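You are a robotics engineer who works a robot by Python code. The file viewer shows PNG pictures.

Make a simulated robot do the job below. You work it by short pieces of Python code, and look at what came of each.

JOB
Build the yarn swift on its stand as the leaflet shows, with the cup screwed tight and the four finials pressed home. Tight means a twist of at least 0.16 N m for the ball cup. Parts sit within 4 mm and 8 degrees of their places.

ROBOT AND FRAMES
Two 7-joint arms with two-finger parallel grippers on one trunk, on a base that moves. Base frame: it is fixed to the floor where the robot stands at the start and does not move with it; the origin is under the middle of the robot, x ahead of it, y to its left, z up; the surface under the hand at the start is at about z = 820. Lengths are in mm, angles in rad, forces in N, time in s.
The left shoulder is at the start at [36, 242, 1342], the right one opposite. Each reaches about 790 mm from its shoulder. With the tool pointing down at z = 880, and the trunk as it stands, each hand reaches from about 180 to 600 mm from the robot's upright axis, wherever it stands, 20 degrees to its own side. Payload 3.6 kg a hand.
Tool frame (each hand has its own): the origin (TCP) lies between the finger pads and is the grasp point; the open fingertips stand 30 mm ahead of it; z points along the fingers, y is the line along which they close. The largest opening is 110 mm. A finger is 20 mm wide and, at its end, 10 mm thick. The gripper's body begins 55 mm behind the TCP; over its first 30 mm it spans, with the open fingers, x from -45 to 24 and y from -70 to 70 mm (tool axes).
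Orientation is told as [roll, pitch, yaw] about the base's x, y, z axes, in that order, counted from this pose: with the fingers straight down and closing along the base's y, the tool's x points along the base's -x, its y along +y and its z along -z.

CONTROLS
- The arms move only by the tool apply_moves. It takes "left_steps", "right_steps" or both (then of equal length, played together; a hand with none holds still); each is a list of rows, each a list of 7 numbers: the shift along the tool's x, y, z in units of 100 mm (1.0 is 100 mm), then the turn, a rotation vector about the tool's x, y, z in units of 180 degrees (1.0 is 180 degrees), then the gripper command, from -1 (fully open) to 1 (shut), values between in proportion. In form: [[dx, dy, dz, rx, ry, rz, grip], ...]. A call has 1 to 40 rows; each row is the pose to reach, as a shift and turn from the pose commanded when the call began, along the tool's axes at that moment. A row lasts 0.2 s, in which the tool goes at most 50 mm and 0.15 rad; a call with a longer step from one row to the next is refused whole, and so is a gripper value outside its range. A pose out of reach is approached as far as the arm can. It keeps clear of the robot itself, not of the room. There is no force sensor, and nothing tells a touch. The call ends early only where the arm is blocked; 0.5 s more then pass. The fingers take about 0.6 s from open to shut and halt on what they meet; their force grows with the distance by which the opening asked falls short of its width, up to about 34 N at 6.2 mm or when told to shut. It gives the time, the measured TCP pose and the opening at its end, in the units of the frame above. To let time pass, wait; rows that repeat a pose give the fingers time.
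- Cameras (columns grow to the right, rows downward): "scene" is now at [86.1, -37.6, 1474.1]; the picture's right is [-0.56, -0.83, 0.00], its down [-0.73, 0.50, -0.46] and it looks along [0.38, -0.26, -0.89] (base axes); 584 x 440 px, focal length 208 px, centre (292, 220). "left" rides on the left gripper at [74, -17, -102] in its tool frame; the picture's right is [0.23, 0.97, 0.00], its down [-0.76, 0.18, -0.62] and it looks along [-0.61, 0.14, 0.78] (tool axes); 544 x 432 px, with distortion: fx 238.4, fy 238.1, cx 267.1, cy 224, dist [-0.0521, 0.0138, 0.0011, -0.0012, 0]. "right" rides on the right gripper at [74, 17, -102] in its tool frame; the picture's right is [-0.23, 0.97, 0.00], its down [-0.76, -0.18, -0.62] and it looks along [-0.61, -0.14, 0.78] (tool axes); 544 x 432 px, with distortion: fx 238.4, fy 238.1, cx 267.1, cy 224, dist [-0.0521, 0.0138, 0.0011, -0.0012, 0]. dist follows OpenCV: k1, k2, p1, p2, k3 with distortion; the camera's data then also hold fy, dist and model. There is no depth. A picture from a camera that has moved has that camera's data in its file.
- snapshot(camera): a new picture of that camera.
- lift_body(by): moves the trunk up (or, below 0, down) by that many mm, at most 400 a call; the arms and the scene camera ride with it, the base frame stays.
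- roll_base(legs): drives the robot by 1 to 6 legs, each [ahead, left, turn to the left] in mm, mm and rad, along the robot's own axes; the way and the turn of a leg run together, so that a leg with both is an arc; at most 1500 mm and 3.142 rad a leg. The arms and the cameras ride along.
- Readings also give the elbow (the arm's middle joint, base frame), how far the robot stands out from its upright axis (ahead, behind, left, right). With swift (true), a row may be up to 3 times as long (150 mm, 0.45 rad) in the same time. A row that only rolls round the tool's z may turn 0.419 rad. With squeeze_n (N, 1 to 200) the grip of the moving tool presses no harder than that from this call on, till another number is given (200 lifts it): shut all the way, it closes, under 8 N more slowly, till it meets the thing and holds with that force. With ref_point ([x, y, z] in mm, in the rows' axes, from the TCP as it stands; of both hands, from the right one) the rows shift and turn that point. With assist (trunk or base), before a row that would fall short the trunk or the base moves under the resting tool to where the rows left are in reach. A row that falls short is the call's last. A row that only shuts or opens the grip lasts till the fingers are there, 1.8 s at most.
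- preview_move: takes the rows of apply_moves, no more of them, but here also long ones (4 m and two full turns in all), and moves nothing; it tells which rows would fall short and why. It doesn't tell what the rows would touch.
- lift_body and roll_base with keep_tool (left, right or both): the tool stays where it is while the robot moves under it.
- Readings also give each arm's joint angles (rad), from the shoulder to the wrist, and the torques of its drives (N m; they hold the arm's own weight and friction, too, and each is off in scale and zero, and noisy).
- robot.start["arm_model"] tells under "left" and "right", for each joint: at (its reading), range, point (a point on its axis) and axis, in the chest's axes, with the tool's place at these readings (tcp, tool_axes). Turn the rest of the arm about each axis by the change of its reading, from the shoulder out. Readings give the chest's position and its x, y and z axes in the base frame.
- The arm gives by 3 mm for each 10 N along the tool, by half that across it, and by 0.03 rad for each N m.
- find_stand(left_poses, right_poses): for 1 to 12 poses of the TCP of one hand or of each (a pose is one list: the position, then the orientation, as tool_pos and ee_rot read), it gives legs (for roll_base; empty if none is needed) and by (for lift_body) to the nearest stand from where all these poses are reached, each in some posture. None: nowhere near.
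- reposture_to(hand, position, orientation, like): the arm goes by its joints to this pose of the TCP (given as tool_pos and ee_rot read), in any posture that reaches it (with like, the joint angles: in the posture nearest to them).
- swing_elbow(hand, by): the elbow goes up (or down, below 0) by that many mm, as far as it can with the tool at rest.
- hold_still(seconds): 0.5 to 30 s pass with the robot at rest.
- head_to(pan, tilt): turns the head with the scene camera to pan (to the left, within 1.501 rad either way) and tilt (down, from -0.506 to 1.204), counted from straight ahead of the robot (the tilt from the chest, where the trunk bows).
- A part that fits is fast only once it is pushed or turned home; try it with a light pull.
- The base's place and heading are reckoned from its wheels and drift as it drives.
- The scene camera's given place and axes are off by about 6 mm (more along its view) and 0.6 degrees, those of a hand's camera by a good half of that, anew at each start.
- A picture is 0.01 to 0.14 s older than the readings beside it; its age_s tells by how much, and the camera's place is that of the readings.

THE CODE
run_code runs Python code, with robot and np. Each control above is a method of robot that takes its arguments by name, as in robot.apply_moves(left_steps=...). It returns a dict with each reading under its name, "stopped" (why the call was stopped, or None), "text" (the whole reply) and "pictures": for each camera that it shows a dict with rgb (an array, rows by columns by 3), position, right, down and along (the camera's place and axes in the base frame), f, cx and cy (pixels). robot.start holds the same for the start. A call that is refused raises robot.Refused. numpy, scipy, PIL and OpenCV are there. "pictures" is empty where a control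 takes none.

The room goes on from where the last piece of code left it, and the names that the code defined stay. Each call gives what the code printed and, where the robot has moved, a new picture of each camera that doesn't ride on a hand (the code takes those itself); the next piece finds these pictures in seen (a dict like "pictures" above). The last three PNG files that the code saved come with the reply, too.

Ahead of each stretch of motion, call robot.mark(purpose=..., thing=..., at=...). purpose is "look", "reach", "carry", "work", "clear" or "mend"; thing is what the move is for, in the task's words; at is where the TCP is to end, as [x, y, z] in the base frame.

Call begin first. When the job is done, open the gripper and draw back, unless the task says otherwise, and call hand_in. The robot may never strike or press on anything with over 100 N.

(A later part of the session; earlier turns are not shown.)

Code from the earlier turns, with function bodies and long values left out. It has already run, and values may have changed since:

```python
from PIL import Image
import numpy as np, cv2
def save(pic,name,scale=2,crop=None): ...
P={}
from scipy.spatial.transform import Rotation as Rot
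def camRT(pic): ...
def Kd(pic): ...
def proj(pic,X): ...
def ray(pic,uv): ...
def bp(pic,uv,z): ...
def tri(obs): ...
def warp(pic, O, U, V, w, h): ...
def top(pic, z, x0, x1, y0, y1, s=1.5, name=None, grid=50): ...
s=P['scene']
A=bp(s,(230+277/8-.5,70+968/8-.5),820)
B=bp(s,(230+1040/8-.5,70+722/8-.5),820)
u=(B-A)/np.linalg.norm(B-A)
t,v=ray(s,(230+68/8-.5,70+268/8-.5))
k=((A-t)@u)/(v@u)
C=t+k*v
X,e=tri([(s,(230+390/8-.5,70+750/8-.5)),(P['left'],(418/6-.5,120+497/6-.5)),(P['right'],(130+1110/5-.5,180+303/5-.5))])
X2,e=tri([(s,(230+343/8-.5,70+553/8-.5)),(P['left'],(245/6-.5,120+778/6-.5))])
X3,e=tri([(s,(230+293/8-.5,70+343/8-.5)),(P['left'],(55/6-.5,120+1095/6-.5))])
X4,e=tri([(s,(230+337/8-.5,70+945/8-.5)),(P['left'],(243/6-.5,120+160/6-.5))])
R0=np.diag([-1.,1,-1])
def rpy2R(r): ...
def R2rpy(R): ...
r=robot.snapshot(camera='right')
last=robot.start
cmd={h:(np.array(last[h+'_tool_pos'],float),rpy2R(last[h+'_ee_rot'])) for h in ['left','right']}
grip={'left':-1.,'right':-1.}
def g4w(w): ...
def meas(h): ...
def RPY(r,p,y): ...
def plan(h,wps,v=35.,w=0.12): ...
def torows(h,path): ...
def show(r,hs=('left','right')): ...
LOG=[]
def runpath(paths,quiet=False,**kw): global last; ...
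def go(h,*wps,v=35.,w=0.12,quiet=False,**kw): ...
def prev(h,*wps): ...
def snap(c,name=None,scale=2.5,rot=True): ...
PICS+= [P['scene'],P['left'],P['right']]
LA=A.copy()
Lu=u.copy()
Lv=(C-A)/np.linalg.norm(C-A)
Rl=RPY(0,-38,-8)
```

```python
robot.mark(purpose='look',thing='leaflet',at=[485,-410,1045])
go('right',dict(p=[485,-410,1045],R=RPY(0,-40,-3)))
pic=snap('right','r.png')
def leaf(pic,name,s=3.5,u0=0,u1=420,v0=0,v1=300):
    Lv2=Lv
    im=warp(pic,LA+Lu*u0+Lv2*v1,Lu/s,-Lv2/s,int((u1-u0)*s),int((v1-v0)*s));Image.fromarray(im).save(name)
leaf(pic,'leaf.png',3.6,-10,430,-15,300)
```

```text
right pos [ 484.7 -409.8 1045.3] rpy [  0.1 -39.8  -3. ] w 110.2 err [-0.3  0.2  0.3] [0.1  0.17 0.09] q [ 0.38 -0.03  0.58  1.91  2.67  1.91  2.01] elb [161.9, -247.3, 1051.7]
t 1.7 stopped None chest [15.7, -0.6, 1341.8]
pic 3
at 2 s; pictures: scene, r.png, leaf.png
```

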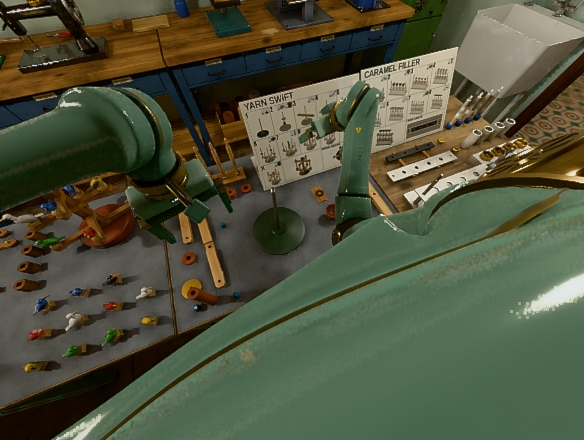

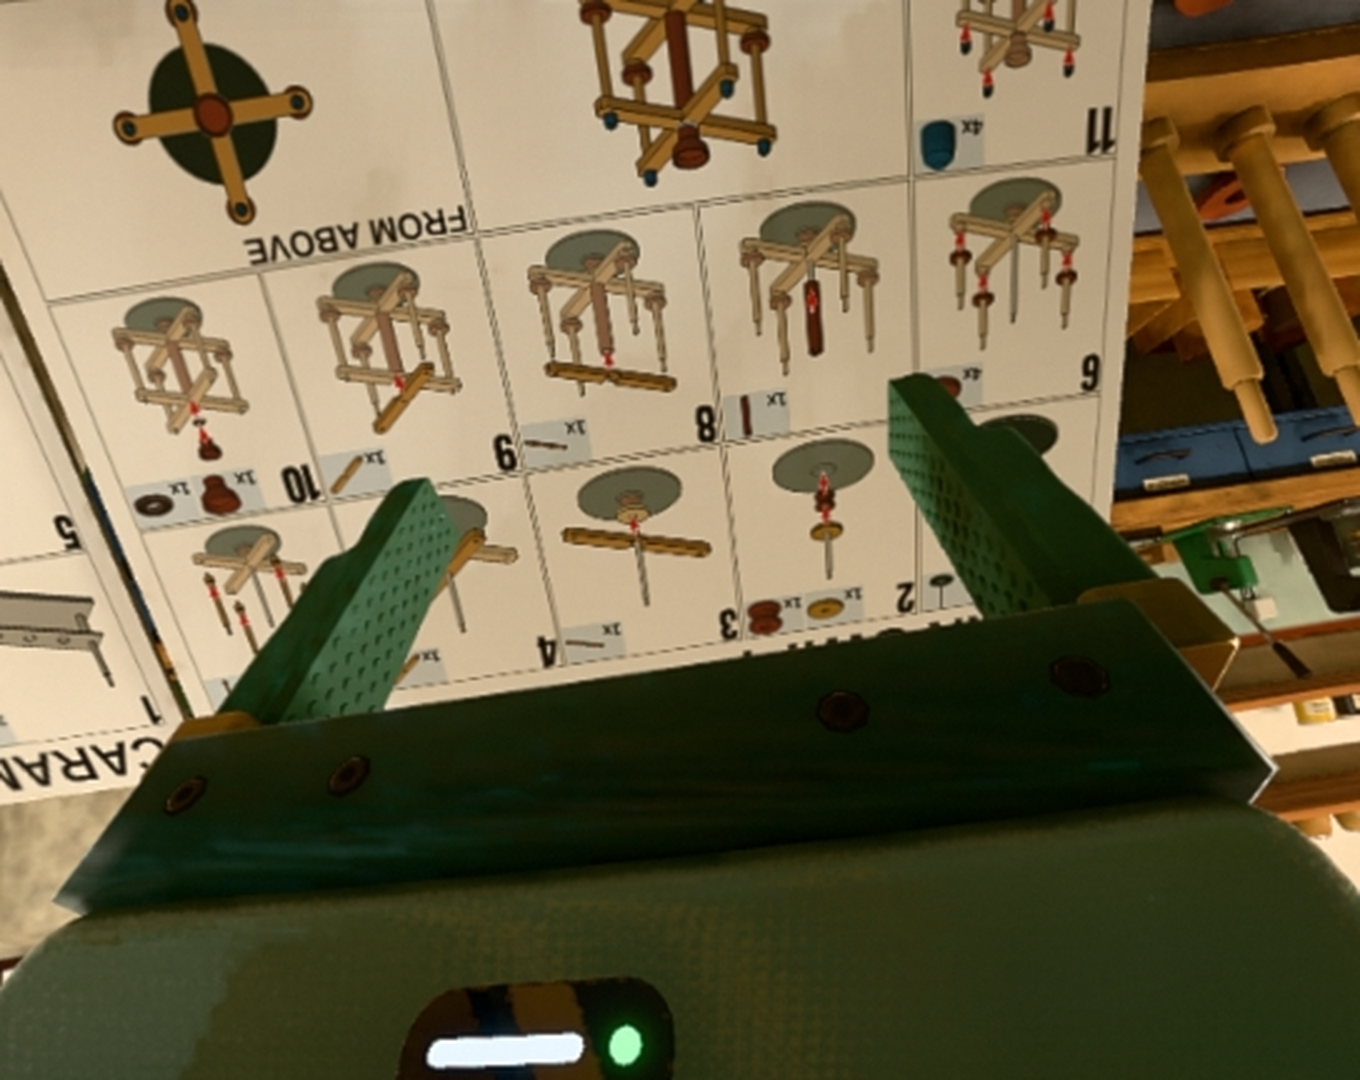

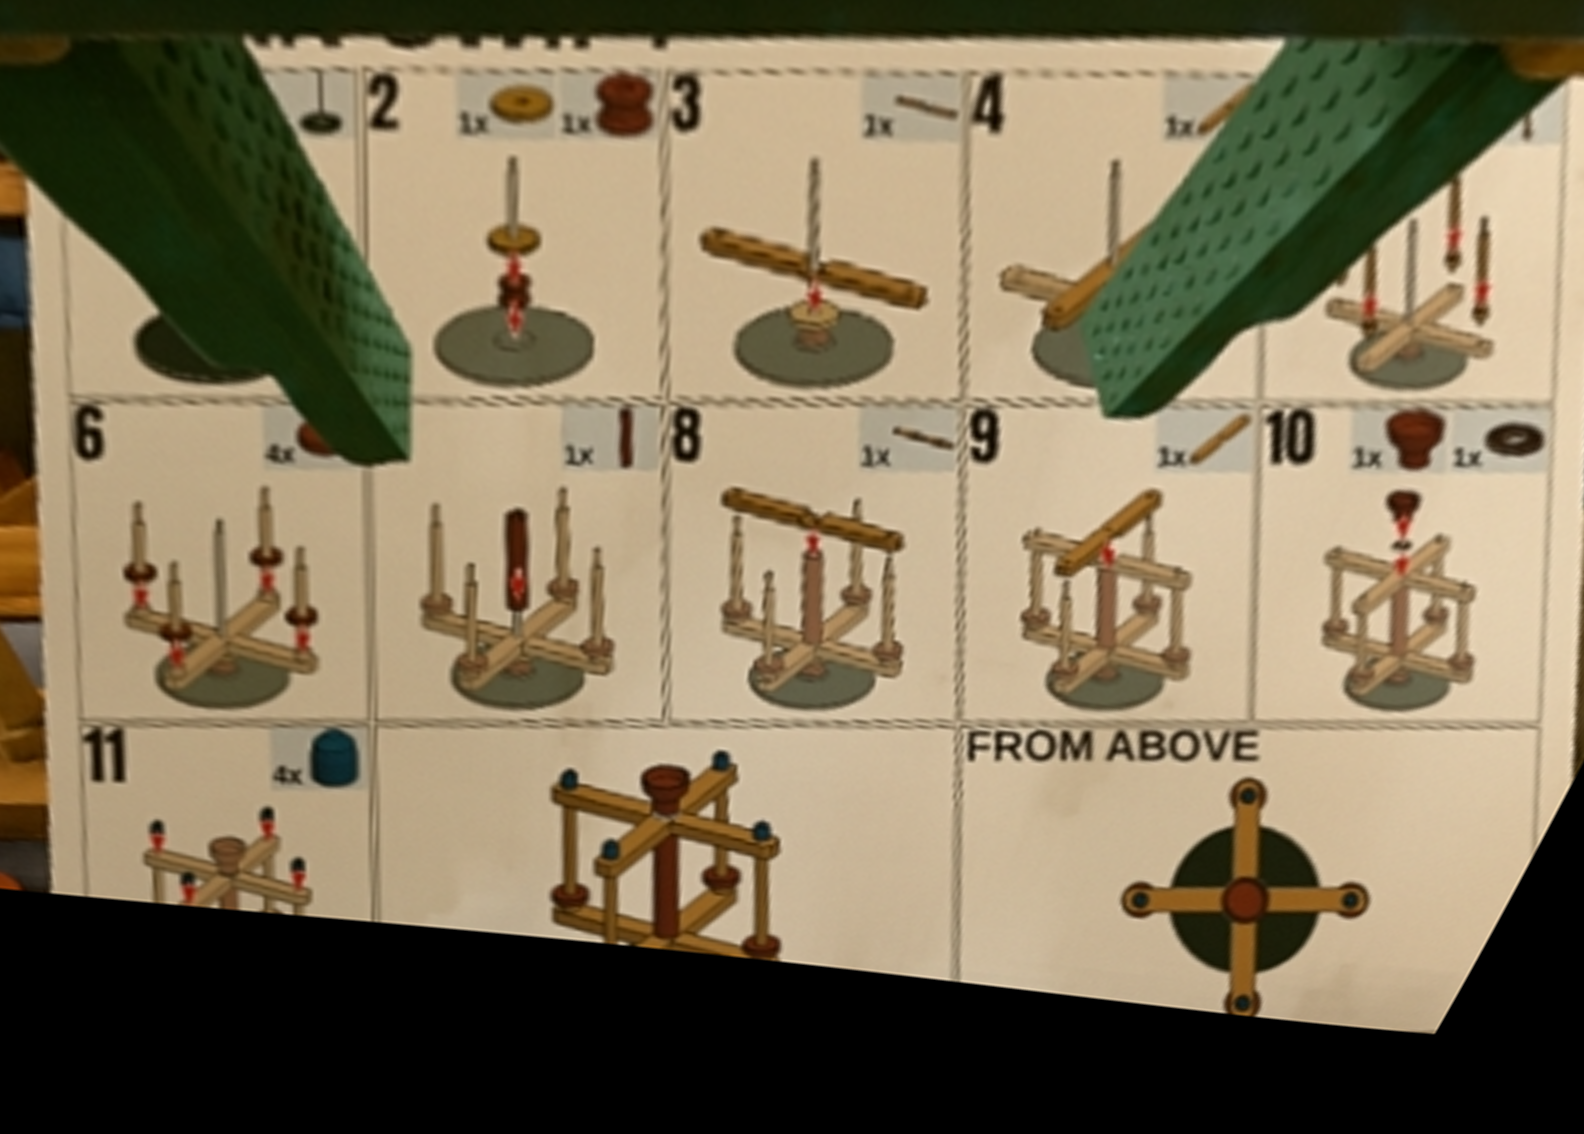

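```python
leaf(PICS[3],'l1.png',8,80,260,185,285)
leaf(PICS[3],'l2.png',8,160,345,95,195)
leaf(PICS[3],'l3.png',8,260,430,95,285)
```

```text
at 2 s; pictures: l1.png, l2.png, l3.png
```

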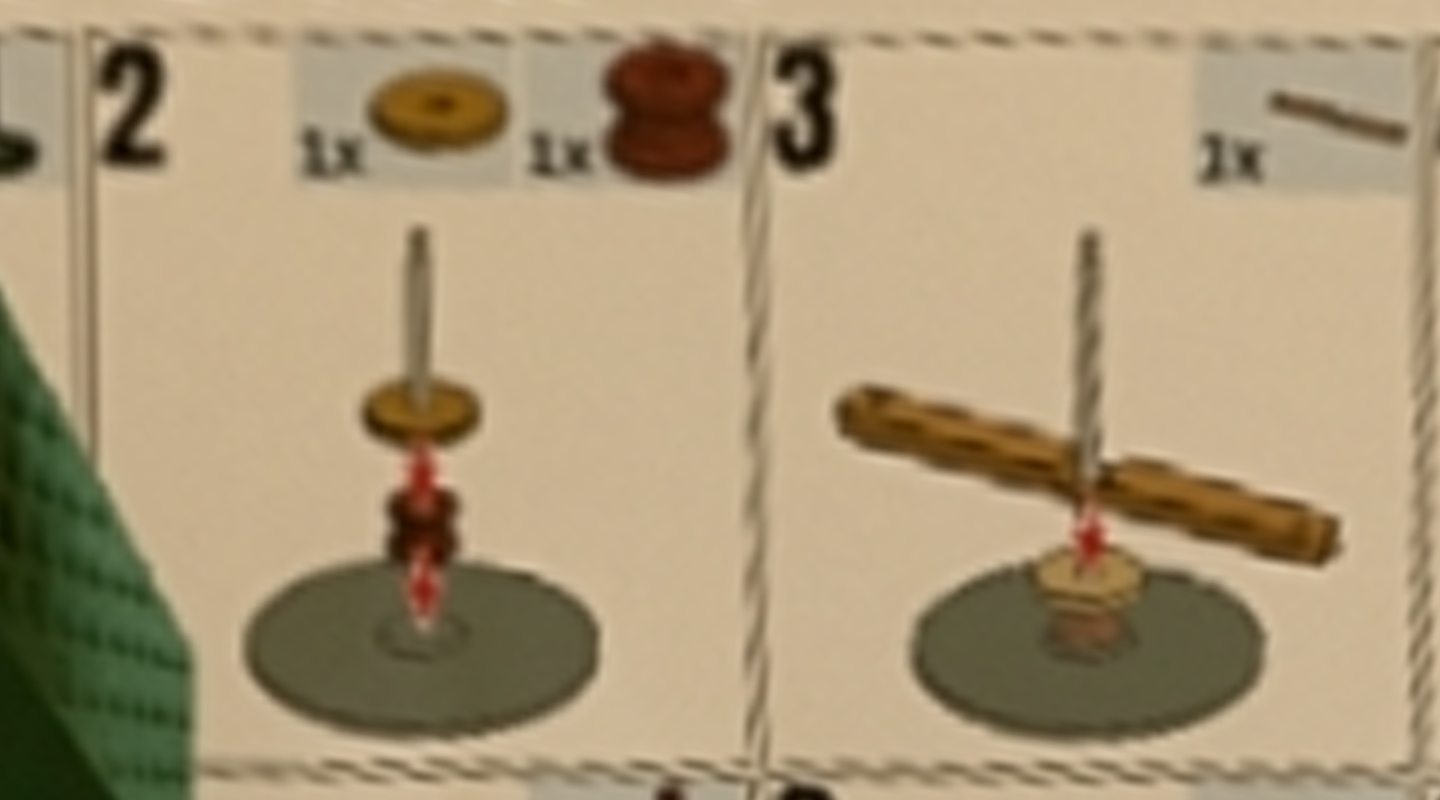

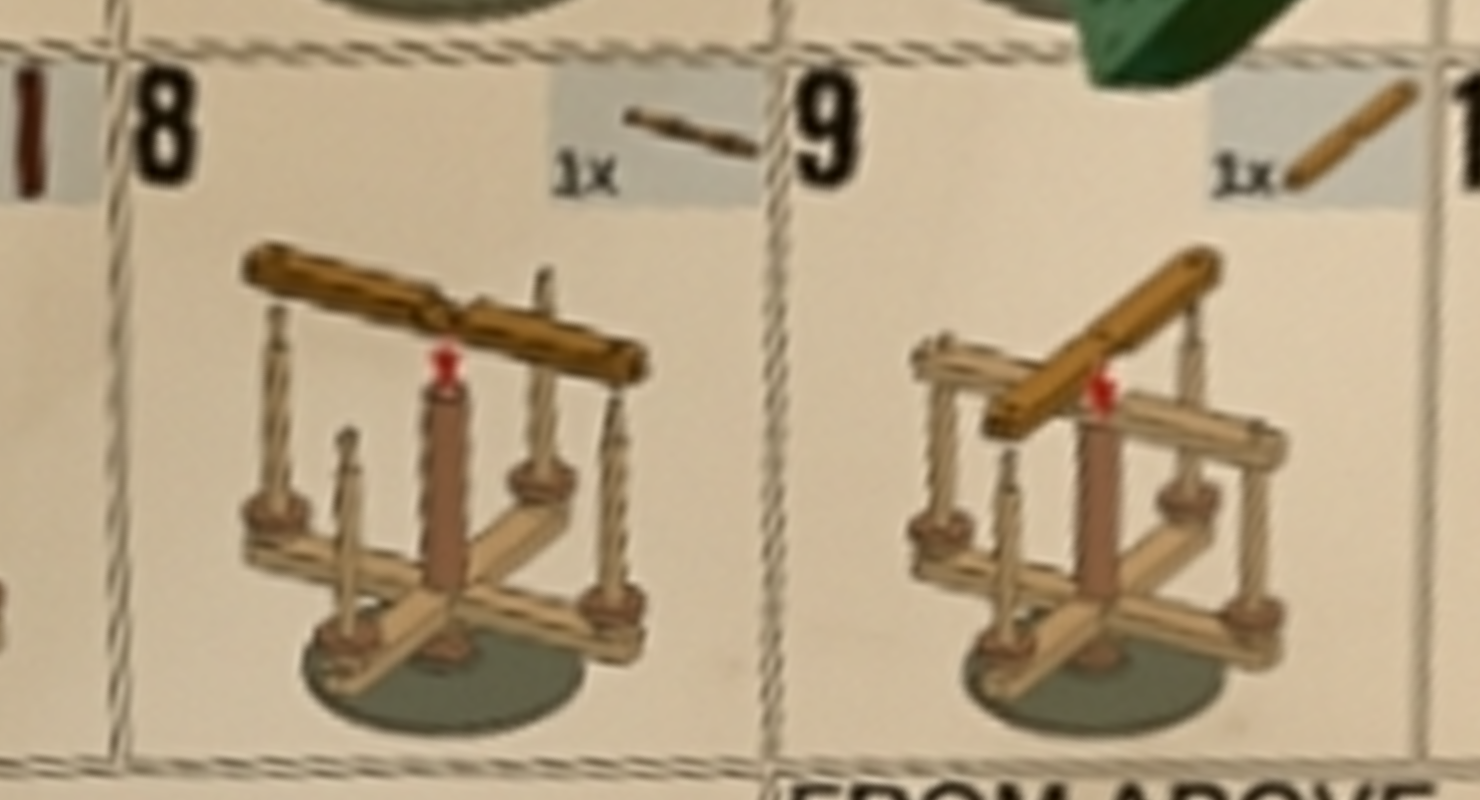

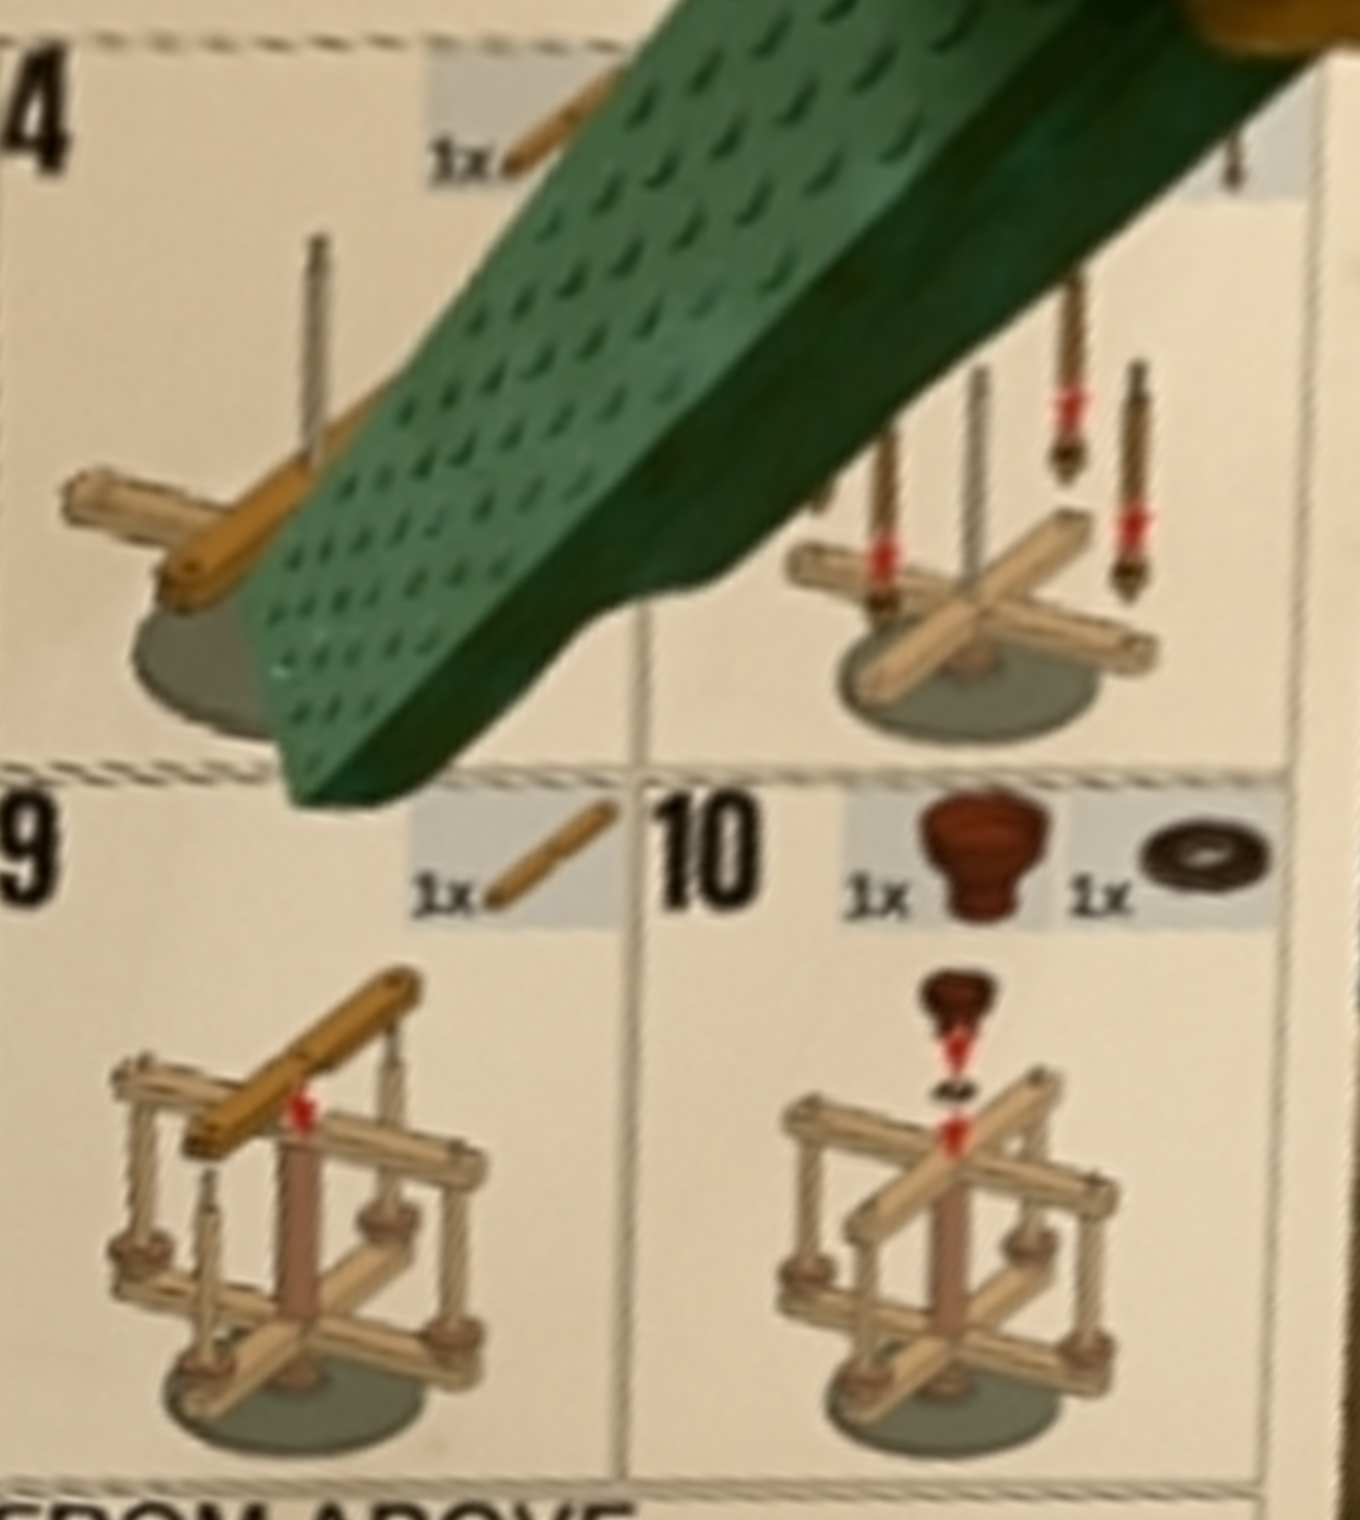

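```python
save(PICS[1],'a.png',7,(220,20,420,280))
save(PICS[2],'b.png',6,(80,0,340,200))
save(seen['scene'],'c.png',7,(160,130,330,330))
```

```text
at 2 s; pictures: a.png, b.png, c.png
```

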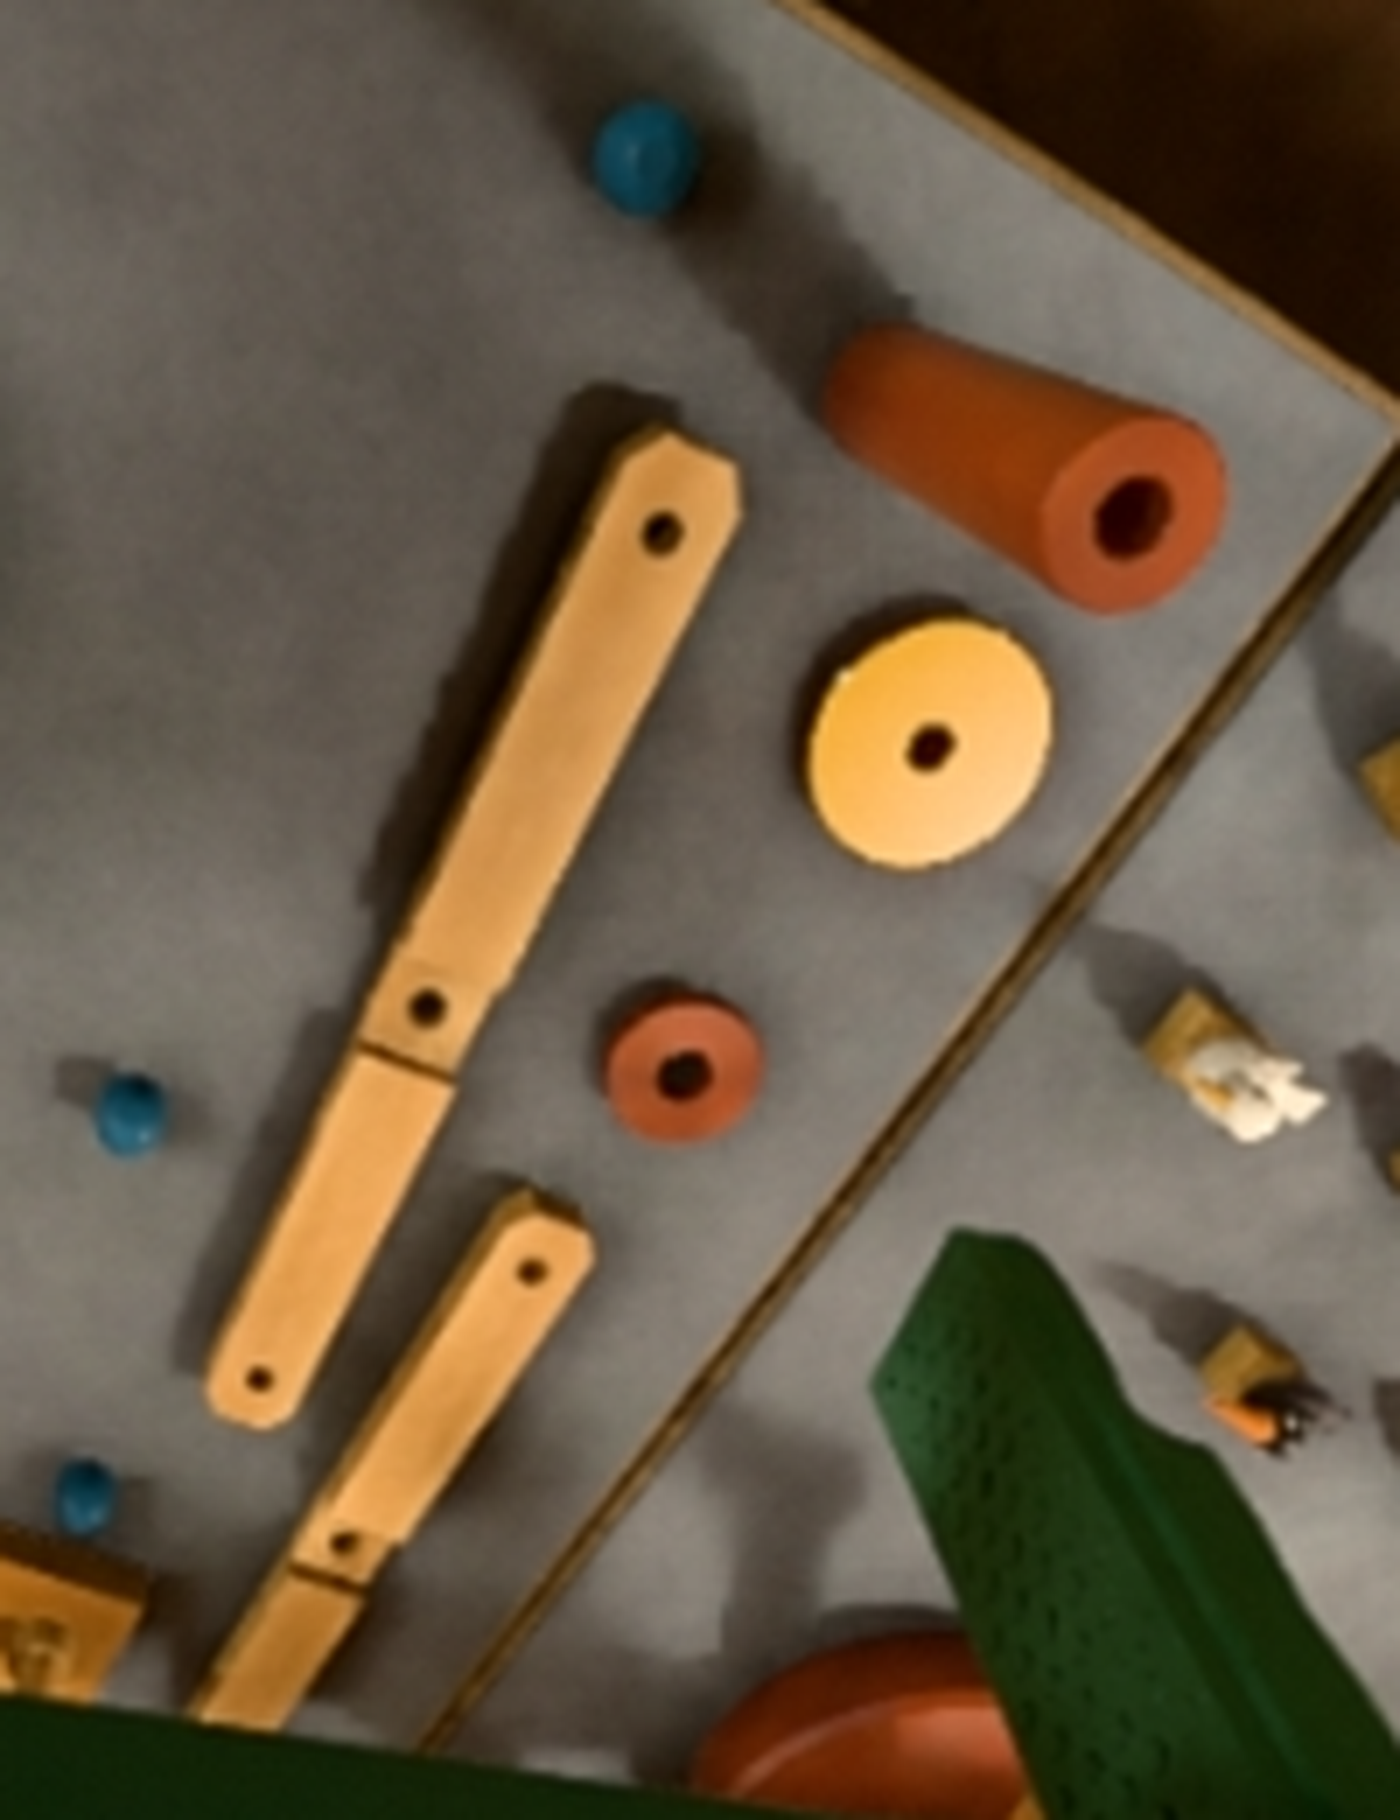

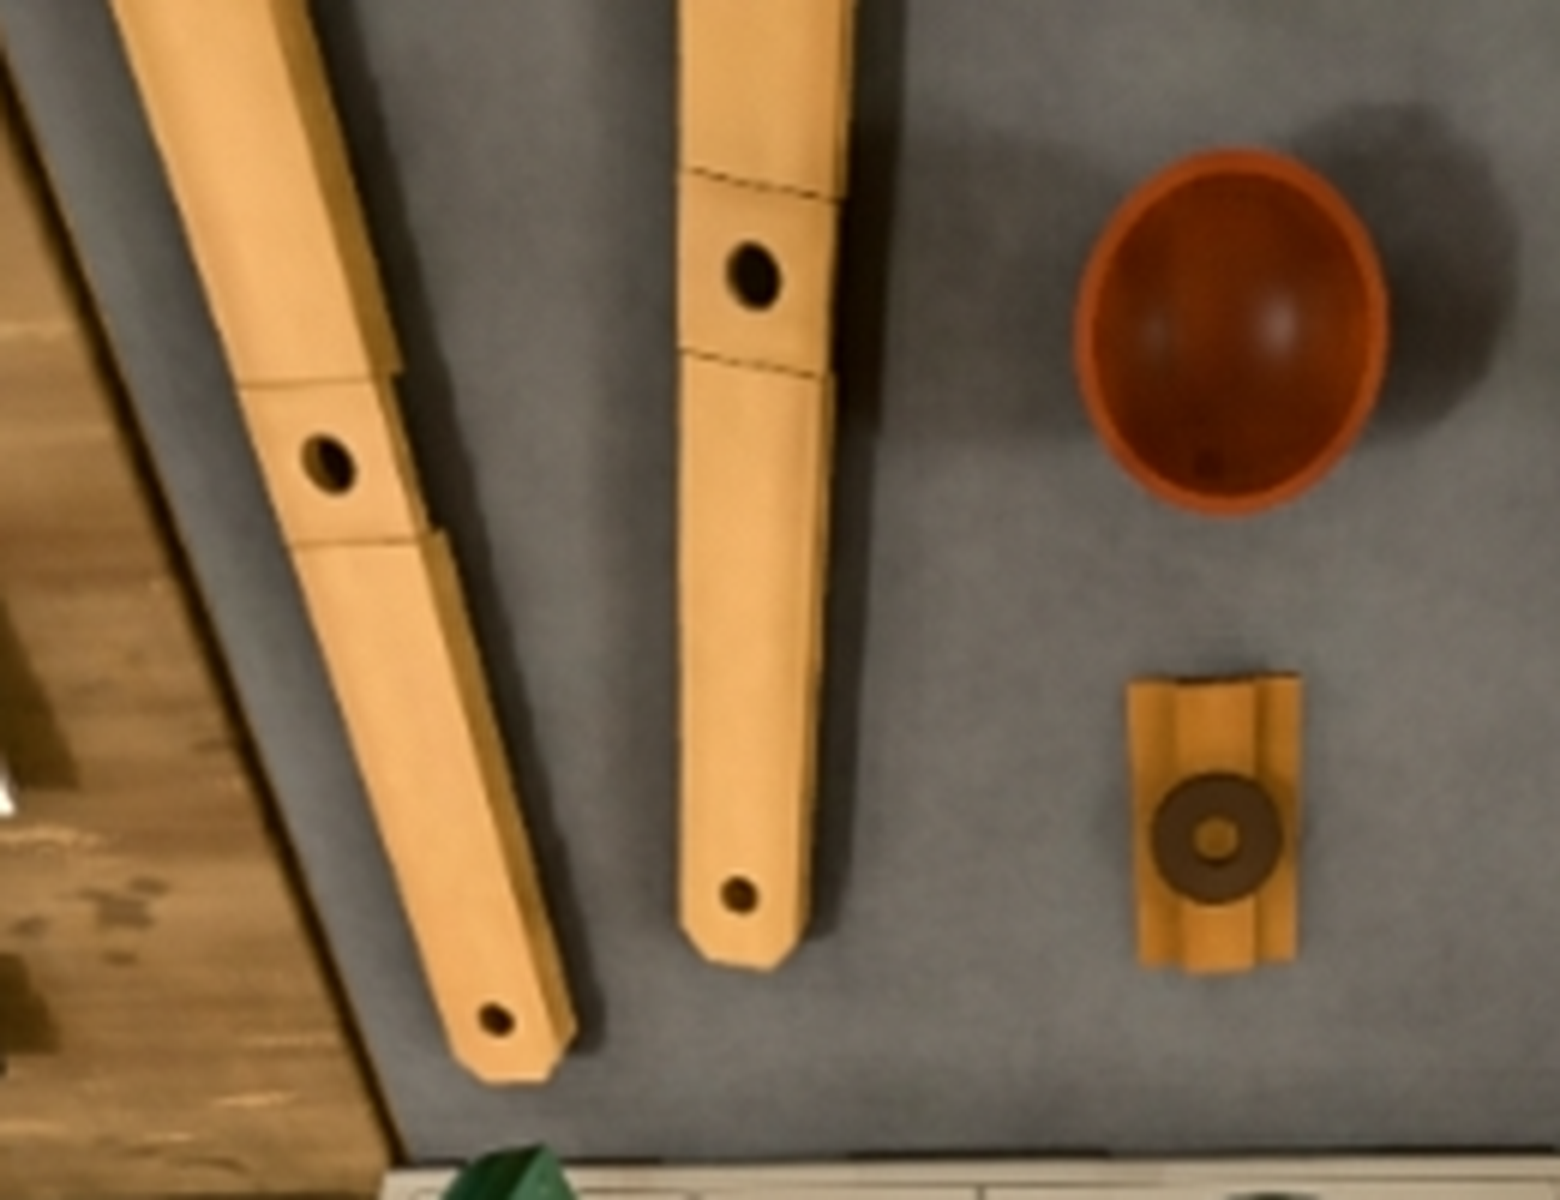

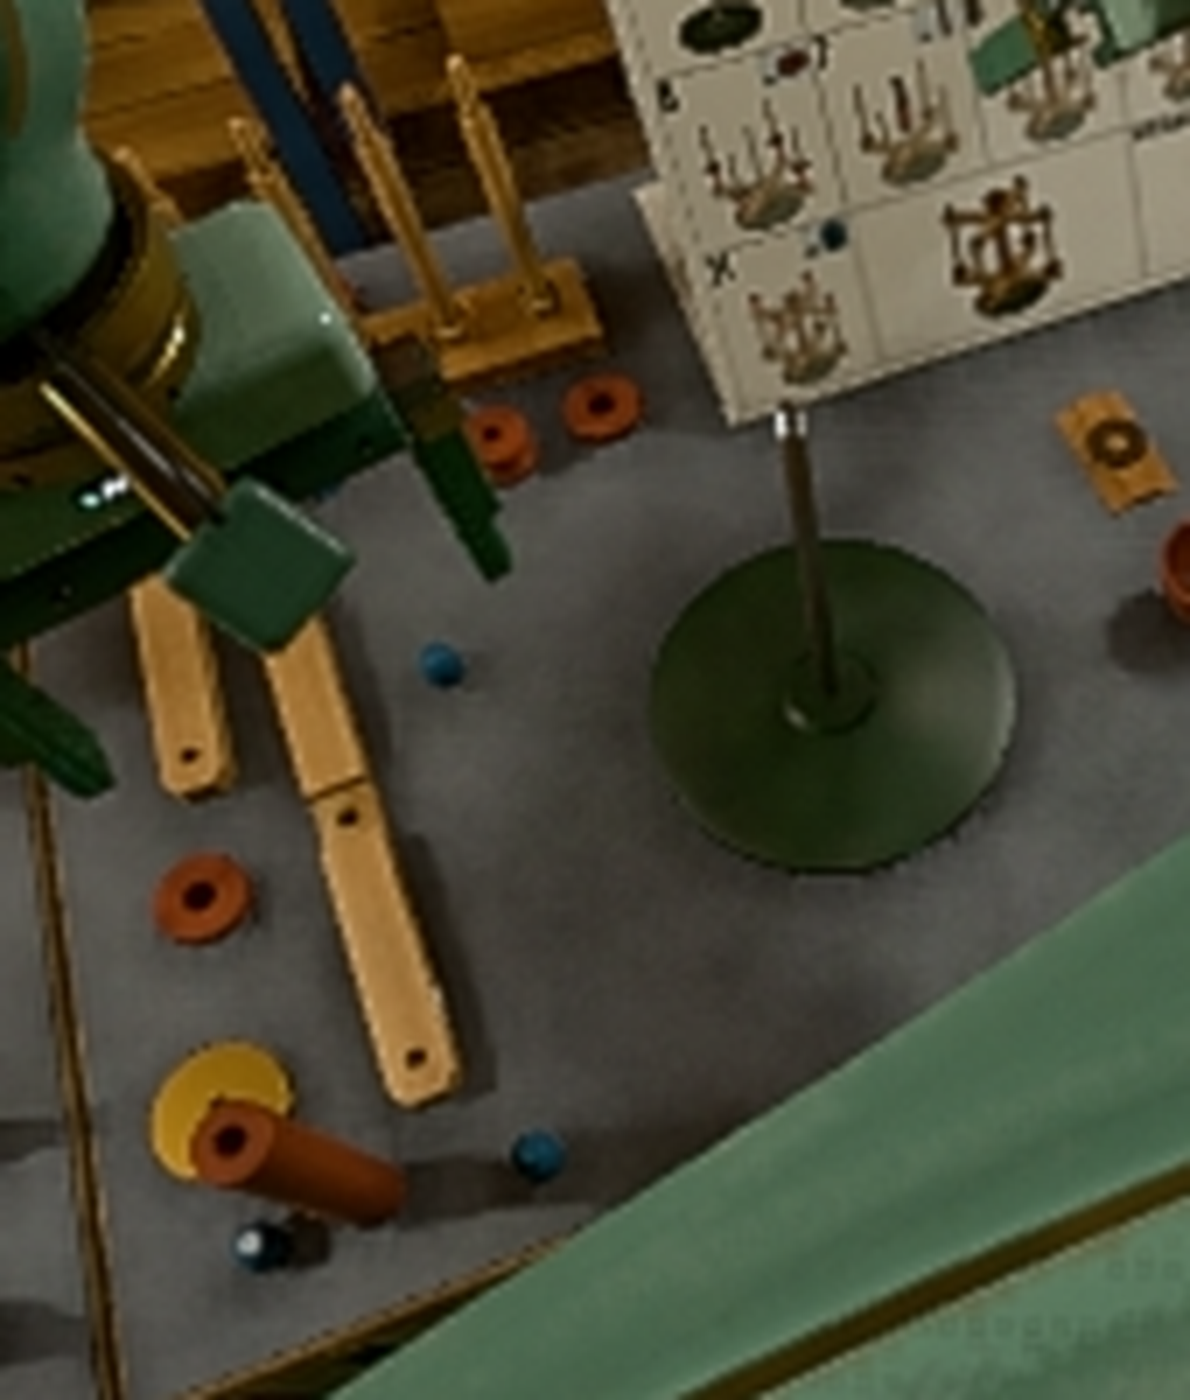

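```python
S1=snap('scene')
def c2(u,v,x0,y0,s): return (x0+u/s-.5,y0+v/s-.5)
cS=lambda u,v:c2(u,v,160,130,7)
cL=lambda u,v:c2(u,v,220,20,7)
cR=lambda u,v:c2(u,v,0,0,2.5)
T={
'peg4top':[(S1,cS(455,60)),(PICS[3],cR(1263,437))],
'peg4collar':[(S1,cS(538,297)),(PICS[3],cR(1153,133)),(PICS[1],c2(968,700,0,120,6))],
'peg3collar':[(S1,cS(448,322)),(PICS[3],cR(1246,125)),(PICS[1],c2(1100,742,0,120,6))],
'spooltop':[(S1,cS(492,433)),(PICS[1],c2(1147,583,0,120,6)),(PICS[2],cR(1148,532))],
'tubetop':[(S1,cS(230,1140)),(PICS[1],cL(1133,517))],
'A1c':[(S1,cS(348,817)),(PICS[1],cL(427,1008))],
'A1n':[(S1,cS(416,1058)),(PICS[1],cL(661,533))],
'A2n':[(S1,cS(189,755)),(PICS[1],cL(532,1271))],
'ringL':[(S1,cS(199,895)),(PICS[1],cL(686,1074))],
'washer':[(S1,cS(1117,443)),(PICS[1],cR(43,220)),(PICS[2],cR(706,349))],
'fin1':[(S1,cS(441,664)),(PICS[1],cL(130,1113)),(PICS[2],cR(1316,360))],
}
for k,o in T.items(): print(k,*tri(o))
for p in PICS:
    if 'hand' in p:
        for key in ['cmd','meas']:
            pt,Rt=p[key];Rc,tc=camRT(p);print(p['hand'],key,Rt.T@(tc-pt),np.round((Rc@Rt).ravel(),4))
AM=robot.start['arm_model']
def chestT(r=None):
    r=r or last
    Rc=np.array(r['chest axes'],float).T;U,_,Vt=np.linalg.svd(Rc)
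    return U@Vt,np.array(r['chest position'],float)
def FK(h,q,ch=None):
    m=AM[h];Rc,tc=ch or chestT()
    R=Rc.copy();t=tc.copy();pts=[];axs=[]
    for i in range(7):
        a=np.array(m['axis'][i]);a=a/np.linalg.norm(a);p=np.array(m['point'][i])
        pts.append(R@p+t);axs.append(R@a)
        Ri=Rot.from_rotvec(a*(q[i]-m['at'][i])).as_matrix()
        t=R@(p-Ri@p)+t;R=R@Ri
    return R@np.array(m['tcp'])+t,R@np.array(m['tool_axes']).T,np.array(pts),np.array(axs)
p,R,pts,axs=FK('right',last['right_joint angles']);print(p,np.degrees(R2rpy(R)),pts)
```

```text
pic 4
peg4top [ 663.07931904 -164.67028594 1002.33620202] [array([-0., -1.]), array([ 1.6, -2.6])]
peg4collar [ 664.12765589 -162.1330416   838.67278583] [array([-0.6, -0.8]), array([-0.6,  3.1]), array([ 0.5, -3. ])]
peg3collar [ 674.42276481 -112.97285693  840.10693444] [array([-0.4, -0.8]), array([-0.6,  2.6]), array([ 0.6, -2.6])]
spooltop [596.8582114  -99.41765194 839.86174621] [array([-1. , -1.4]), array([-0. , -1.9]), array([-0.1, -1.3])]
tubetop [292.18695472 125.00390014 934.34516941] [array([-1.3,  0.1]), array([-1.8, -1.9])]
A1c [490.49400042  68.4731188  731.89958289] [array([-0.5,  0.1]), array([-0.7, -0.4])]
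A1n [333.31555327  83.00758489 786.04309106] [array([-0.6,  0.2]), array([-0.9, -0.5])]
A2n [552.16874899 119.09370905 770.78994928] [array([-1.3, -0.6]), array([-0.7, -1.9])]
ringL [470.34437778 140.55643761 779.63762049] [array([-1.2, -0.2]), array([-1.1, -1.5])]
washer [ 413.75726997 -382.28809047  818.62066216] [array([-0.5, -1.1]), array([ 0.6, -3.9]), array([-0.2,  1. ])]
fin1 [495.16833556 -16.77643855 824.55679336] [array([-1. , -1.3]), array([ 0.2, -2.3]), array([-0.5, -0.7])]
left cmd [  72.50286378  -15.80281968 -102.81179715] [ 0.2278  0.9737 -0.0027 -0.7609  0.1763 -0.6244 -0.6076  0.1443  0.781 ]
left meas [  72.50286378  -15.80281968 -102.81179715] [ 0.2278  0.9737 -0.0027 -0.7609  0.1763 -0.6244 -0.6076  0.1443  0.781 ]
right cmd [  73.1          17.09799142 -102.017149  ] [-2.279e-01  9.737e-01 -4.000e-04 -7.624e-01 -1.787e-01 -6.219e-01
 -6.057e-01 -1.415e-01  7.830e-01]
right meas [  73.1          17.09799142 -102.017149  ] [-2.279e-01  9.737e-01 -4.000e-04 -7.624e-01 -1.787e-01 -6.219e-01
 -6.057e-01 -1.415e-01  7.830e-01]
right cmd [  73.61838726   15.40041335 -100.1521359 ] [-0.2288  0.9735 -0.0021 -0.7631 -0.1806 -0.6206 -0.6045 -0.1404  0.7842]
right meas [ 73.88143632  15.45868518 -99.4578927 ] [-2.290e-01  9.735e-01 -7.000e-04 -7.611e-01 -1.795e-01 -6.234e-01
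 -6.069e-01 -1.423e-01  7.820e-01]
[ 483.33434496 -410.27513363 1044.68038006] [  0.05324333 -39.83679126  -2.99983938] [[  35.19314332 -174.09996934 1341.19336709]
 [  35.19429748 -242.09996797 1341.17978689]
 [  65.56019503 -239.24609186 1252.68748408]
 [ 159.69543131 -248.38219683 1053.70547766]
 [ 235.70378445 -301.1608131  1081.51622949]
 [ 361.78748687 -404.05067866 1190.5646387 ]
 [ 396.98146608 -405.84745833 1148.2690667 ]]
at 2 s; pictures: none, as the robot has not moved
```

```python
def Rz(a): return Rot.from_euler('z',a,degrees=True).as_matrix()
def Ry(a): return Rot.from_euler('y',a,degrees=True).as_matrix()
def Rx(a): return Rot.from_euler('x',a,degrees=True).as_matrix()
def TP(psi,th,cam='top'):
    return Rz(psi)@Ry(-th)@(Rz(180) if cam=='top' else np.eye(3))@R0
def pose6(p,R): return [float(x) for x in list(p)+list(R2rpy(R))]
from scipy.optimize import least_squares
def IK(h,p,R,q0,ch=None,wq=0.02):
    rg=np.array(AM[h]['range']);q0=np.clip(np.array(q0,float),rg[:,0]+1e-3,rg[:,1]-1e-3)
    def f(q):
        pp,RR,_,_=FK(h,q,ch)
        return np.r_[(pp-p)/10,Rot.from_matrix(RR@R.T).as_rotvec()*20,wq*(q-q0)]
    s=least_squares(f,q0,bounds=(rg[:,0],rg[:,1]))
    return s.x,np.linalg.norm(s.fun[:3])*10,np.degrees(np.linalg.norm(s.fun[3:6])/20)
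tests={
'spool':('left',[590,-95,845],TP(-40,55)),
'spoolU':('left',[590,-95,845],TP(-40,45,'under')),
'A2':('left',[600,72,845],TP(-11,45)),
'peg4':('left',[660,-160,900],TP(-30,55)),
'peg1':('left',[690,-15,900],TP(-15,55)),
'disc':('left',[357,157,835],TP(-30,55)),
'spin':('left',[375,-160,1080],TP(-70,55)),
'spinlo':('left',[375,-160,860],TP(-70,55)),
'B1':('right',[240,-435,845],TP(-23,45)),
'B2':('right',[245,-540,845],TP(-12,45)),
'B1f':('right',[320,-465,845],TP(157,45)),
}
for k,(h,p,R) in tests.items():
    r=robot.find_stand(**{h+'_poses':[pose6(p,R)]});print(k,r['text'])
```

```text
spool legs: []
by: -200.0
spoolU legs: []
by: -300.0
A2 legs: []
by: -200.0
peg4 legs: []
by: -400.0
peg1 legs: []
by: -300.0
disc legs: []
by: 0.0
spin legs: []
by: 0.0
spinlo legs: []
by: -100.0
B1 legs: []
by: 0.0
B2 legs: []
by: 0.0
B1f legs: []
by: -200.0
at 2 s; pictures: scene
```

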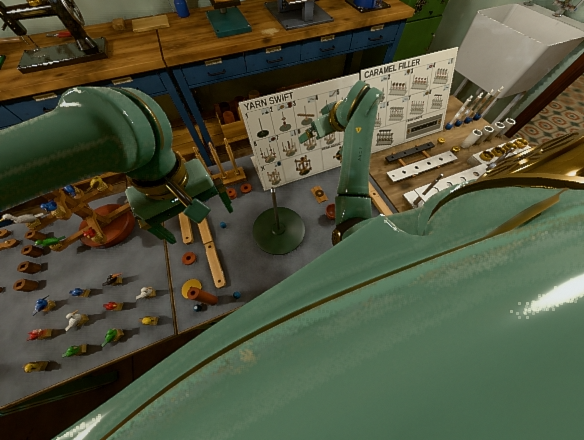

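```python
def chest_at(dz,dx=0,pitch=2.54):
    return Ry(pitch),np.array([16+dx,0,1342+dz])
def sols(h,p,R,ch=None,n=30,seed=0):
    rs=np.random.RandomState(seed);rg=np.array(AM[h]['range']);out=[]
    for i in range(n):
        q0=rg[:,0]+(rg[:,1]-rg[:,0])*rs.rand(7)
        q,e,a=IK(h,np.array(p,float),R,q0,ch,wq=0.001)
        if e<1 and a<.5:
            m=np.min(np.minimum(q-rg[:,0],rg[:,1]-q));out.append((m,q,FK(h,q,ch)[2][3]))
    return sorted(out,key=lambda x:-x[0])
def track(h,path,q=None,ch=None,every=1,pr=True):
    q=np.array(last[h+'_joint angles']) if q is None else q
    for i,(p,R,g) in enumerate(path):
        q,e,a=IK(h,p,R,q,ch,wq=0.05)
        if pr and (i%every==0 or i==len(path)-1): print(i,np.round(p),np.round(q,2),round(e,1),round(a,1),np.round(FK(h,q,ch)[2][3]))
    return q
ch=chest_at(-150,25,6)
for k in ['spool','disc','spin','spinlo']:
    h,p,R=tests[k];print(k)
    for m,q,e in sols(h,p,R,ch,16)[:6]: print('  ',round(m,2),np.round(q,2),np.round(e))
for k in ['B1','B2']:
    h,p,R=tests[k];print(k)
    for m,q,e in sols(h,p,R,chest_at(-100,15,5),16)[:6]: print('  ',round(m,2),np.round(q,2),np.round(e))
```

```text
spool
   0.49 [ 1.01  0.09 -1.34  1.19  0.55 -0.7  -2.29] [ 312.  242. 1003.]
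   0.47 [ 0.95  0.07 -1.23  1.19  0.55 -0.73 -2.4 ] [301. 237. 989.]
   0.06 [ 1.66 -0.15 -2.5   1.19  0.11 -0.48 -0.7 ] [ 366.  177. 1162.]
   0.0 [ 0.54 -0.35 -0.32  1.19  0.41 -0.94  3.  ] [209. 127. 939.]
   0.0 [ 1.68 -0.19 -2.57  1.19  0.07 -0.48 -0.58] [ 364.  168. 1168.]
disc
   0.2 [ 1.15  0.99 -2.11  2.32  2.36  1.13  1.38] [ 219.  489. 1082.]
   0.2 [ 1.22  0.97 -2.19  2.32 -0.17 -1.16 -1.09] [ 230.  485. 1089.]
   0.2 [ 0.33  1.02 -1.16  2.32 -0.03 -0.92 -1.78] [ 113.  494. 1012.]
   0.2 [ 0.14  0.96 -0.94  2.32  0.04 -0.89 -1.96] [ 85. 485. 994.]
   0.11 [-0.4   0.04 -0.05  2.32  0.78 -1.13  2.89] [-64. 252. 903.]
spin
   0.48 [ 1.73  0.19 -1.63  2.03  1.11 -0.93 -1.94] [ 372.  271. 1207.]
   0.48 [ 1.2   0.09 -1.17  2.03  1.21 -1.46 -2.22] [ 344.  243. 1058.]
   0.32 [ 2.03  0.13 -1.88  2.03 -2.54  0.65  1.14] [ 357.  255. 1290.]
   0.31 [ 2.04  0.13 -1.9   2.03 -2.55  0.63  1.17] [ 356.  254. 1295.]
   0.31 [ 1.6   0.18 -1.51  2.03 -2.56  1.06  0.55] [ 372.  270. 1167.]
   0.28 [ 0.86 -0.12 -0.89  2.03  1.2  -1.82 -2.39] [285. 183. 980.]
spinlo
   0.6 [ 0.97  0.2  -1.57  1.76  0.63 -0.8  -2.38] [297. 274. 988.]
   0.0 [ 0.23 -0.15 -0.75  1.76  0.76 -1.28  3.  ] [119. 177. 889.]
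   0.0 [ 1.86 -0.33 -2.57  1.76 -0.19 -0.77 -0.38] [ 350.  127. 1220.]
B1
   0.23 [ 0.2   1.55 -1.44  2.28  2.24  1.31  1.9 ] [  58. -553. 1206.]
   0.23 [ 0.06  1.55 -1.3   2.28 -0.17 -1.3  -0.51] [  58. -553. 1206.]
   0.23 [ 0.25  1.55 -1.49  2.28 -0.17 -1.31 -0.51] [  59. -553. 1206.]
   0.23 [ 0.44  1.55 -1.68  2.28 -0.17 -1.31 -0.5 ] [  60. -553. 1207.]
   0.23 [ 0.92  1.55 -2.17  2.28  2.23  1.32  1.92] [  63. -553. 1207.]
   0.22 [ 2.75  1.6   2.31  2.28 -0.17 -1.3  -0.53] [  54. -553. 1205.]
B2
   0.55 [-0.4   1.76 -0.95  1.97 -0.73 -0.9  -0.13] [  82. -552. 1264.]
   0.55 [-0.08  1.73 -1.22  1.97 -0.75 -0.84 -0.21] [  64. -554. 1262.]
   0.55 [-0.07  1.73 -1.23  1.97 -0.75 -0.83 -0.21] [  63. -554. 1261.]
   0.54 [ 0.25  1.72 -1.51  1.97  1.97  0.78  2.46] [  49. -554. 1258.]
   0.45 [-0.66  0.32  0.75  1.97 -2.41  0.92 -0.65] [-130. -359. 1013.]
   0.37 [ 1.05  1.76 -2.19  1.97  2.04  0.64  2.35] [  11. -552. 1247.]
at 2 s; pictures: none, as the robot has not moved
```

```python
def jac(h,q,ch=None):
    p,R,pts,axs=FK(h,q,ch)
    return p,R,np.r_[np.cross(axs,p-pts).T,axs.T]
def step(h,q,p,R,ch=None,W=np.ones(7),it=6):
    rg=np.array(AM[h]['range'])
    for k in range(it):
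        pp,RR,J=jac(h,q,ch)
        e=np.r_[(p-pp)/200,Rot.from_matrix(R@RR.T).as_rotvec()];J=J.copy();J[:3]/=200
        Wi=np.diag(1/W)
        dq=Wi@J.T@np.linalg.solve(J@Wi@J.T+1e-4*np.eye(6),e)
        q=np.clip(q+dq,rg[:,0],rg[:,1])
    pp,RR,_=jac(h,q,ch)
    return q,np.linalg.norm(pp-p),np.degrees(Rot.from_matrix(R@RR.T).magnitude())
pa,Ra=PICS[2]['cmd'];pb,Rb=cmd['right']
for W in [np.ones(7),np.array([4,4,2,2,1,1,1.])]:
    q=np.array(robot.start['right_joint angles'])
    for s_ in np.linspace(0,1,30):
        q,e,a=step('right',q,pa+(pb-pa)*s_,Ra@Rot.from_rotvec(Rot.from_matrix(Ra.T@Rb).as_rotvec()*s_).as_matrix(),W=W)
    print(np.round(q,2),e,a,FK('right',q)[2][3])
print(last['right_joint angles'],last['right_elbow'])
print(last['text'])
```

```text
[0.29 0.13 0.44 1.91 2.82 1.85 2.23] 2.3437142008433856e-13 2.7713269173827117e-14 [ 135.84577767 -293.43526401 1048.92163702]
[0.26 0.2  0.38 1.91 2.86 1.81 2.34] 4.561515673759332 1.379491789922644 [ 125.47709602 -315.77096556 1050.31519358]
[0.375, -0.031, 0.578, 1.911, 2.67, 1.909, 2.014] [161.9, -247.3, 1051.7]
clock: 1.7
left_tool_pos: [348.7, 3.5, 1134.9]
left_ee_rot: [-0.001, 0.001, 0.0]
left_grip_width: 110.0
left_joint angles: [1.531, 0.26, -1.545, 1.92, 2.136, -1.958, 2.297]
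left_joint torques: [12.95, -0.35, 7.05, 0.85, -0.3, 0.25, 0.03]
left_elbow: [342.1, 293.9, 1316.8]
right_tool_pos: [484.7, -409.8, 1045.3]
right_ee_rot: [0.002, -0.695, -0.052]
right_grip_width: 110.2
right_joint angles: [0.375, -0.031, 0.578, 1.911, 2.67, 1.909, 2.014]
right_joint torques: [10.93, 3.49, -2.1, 4.97, 0.5, -0.2, -0.02]
right_elbow: [161.9, -247.3, 1051.7]
right joints allow a turn about the tool's z of: [1.047, -5.236]
trunk travel left (down, up): [-457.0, 307.0]
robot x, y, heading: [1.6, 0.6, -0.0]
stands out: [514.0, 270.0, 345.0, 480.0]
chest position: [15.7, -0.6, 1341.8]
chest axes: [[0.999, 0.0, -0.0447], [0.0, 1.0, 0.0002], [0.0447, -0.0002, 0.999]]
head pan, tilt: [-0.595, 1.089]
at 2 s; pictures: none, as the robot has not moved
```

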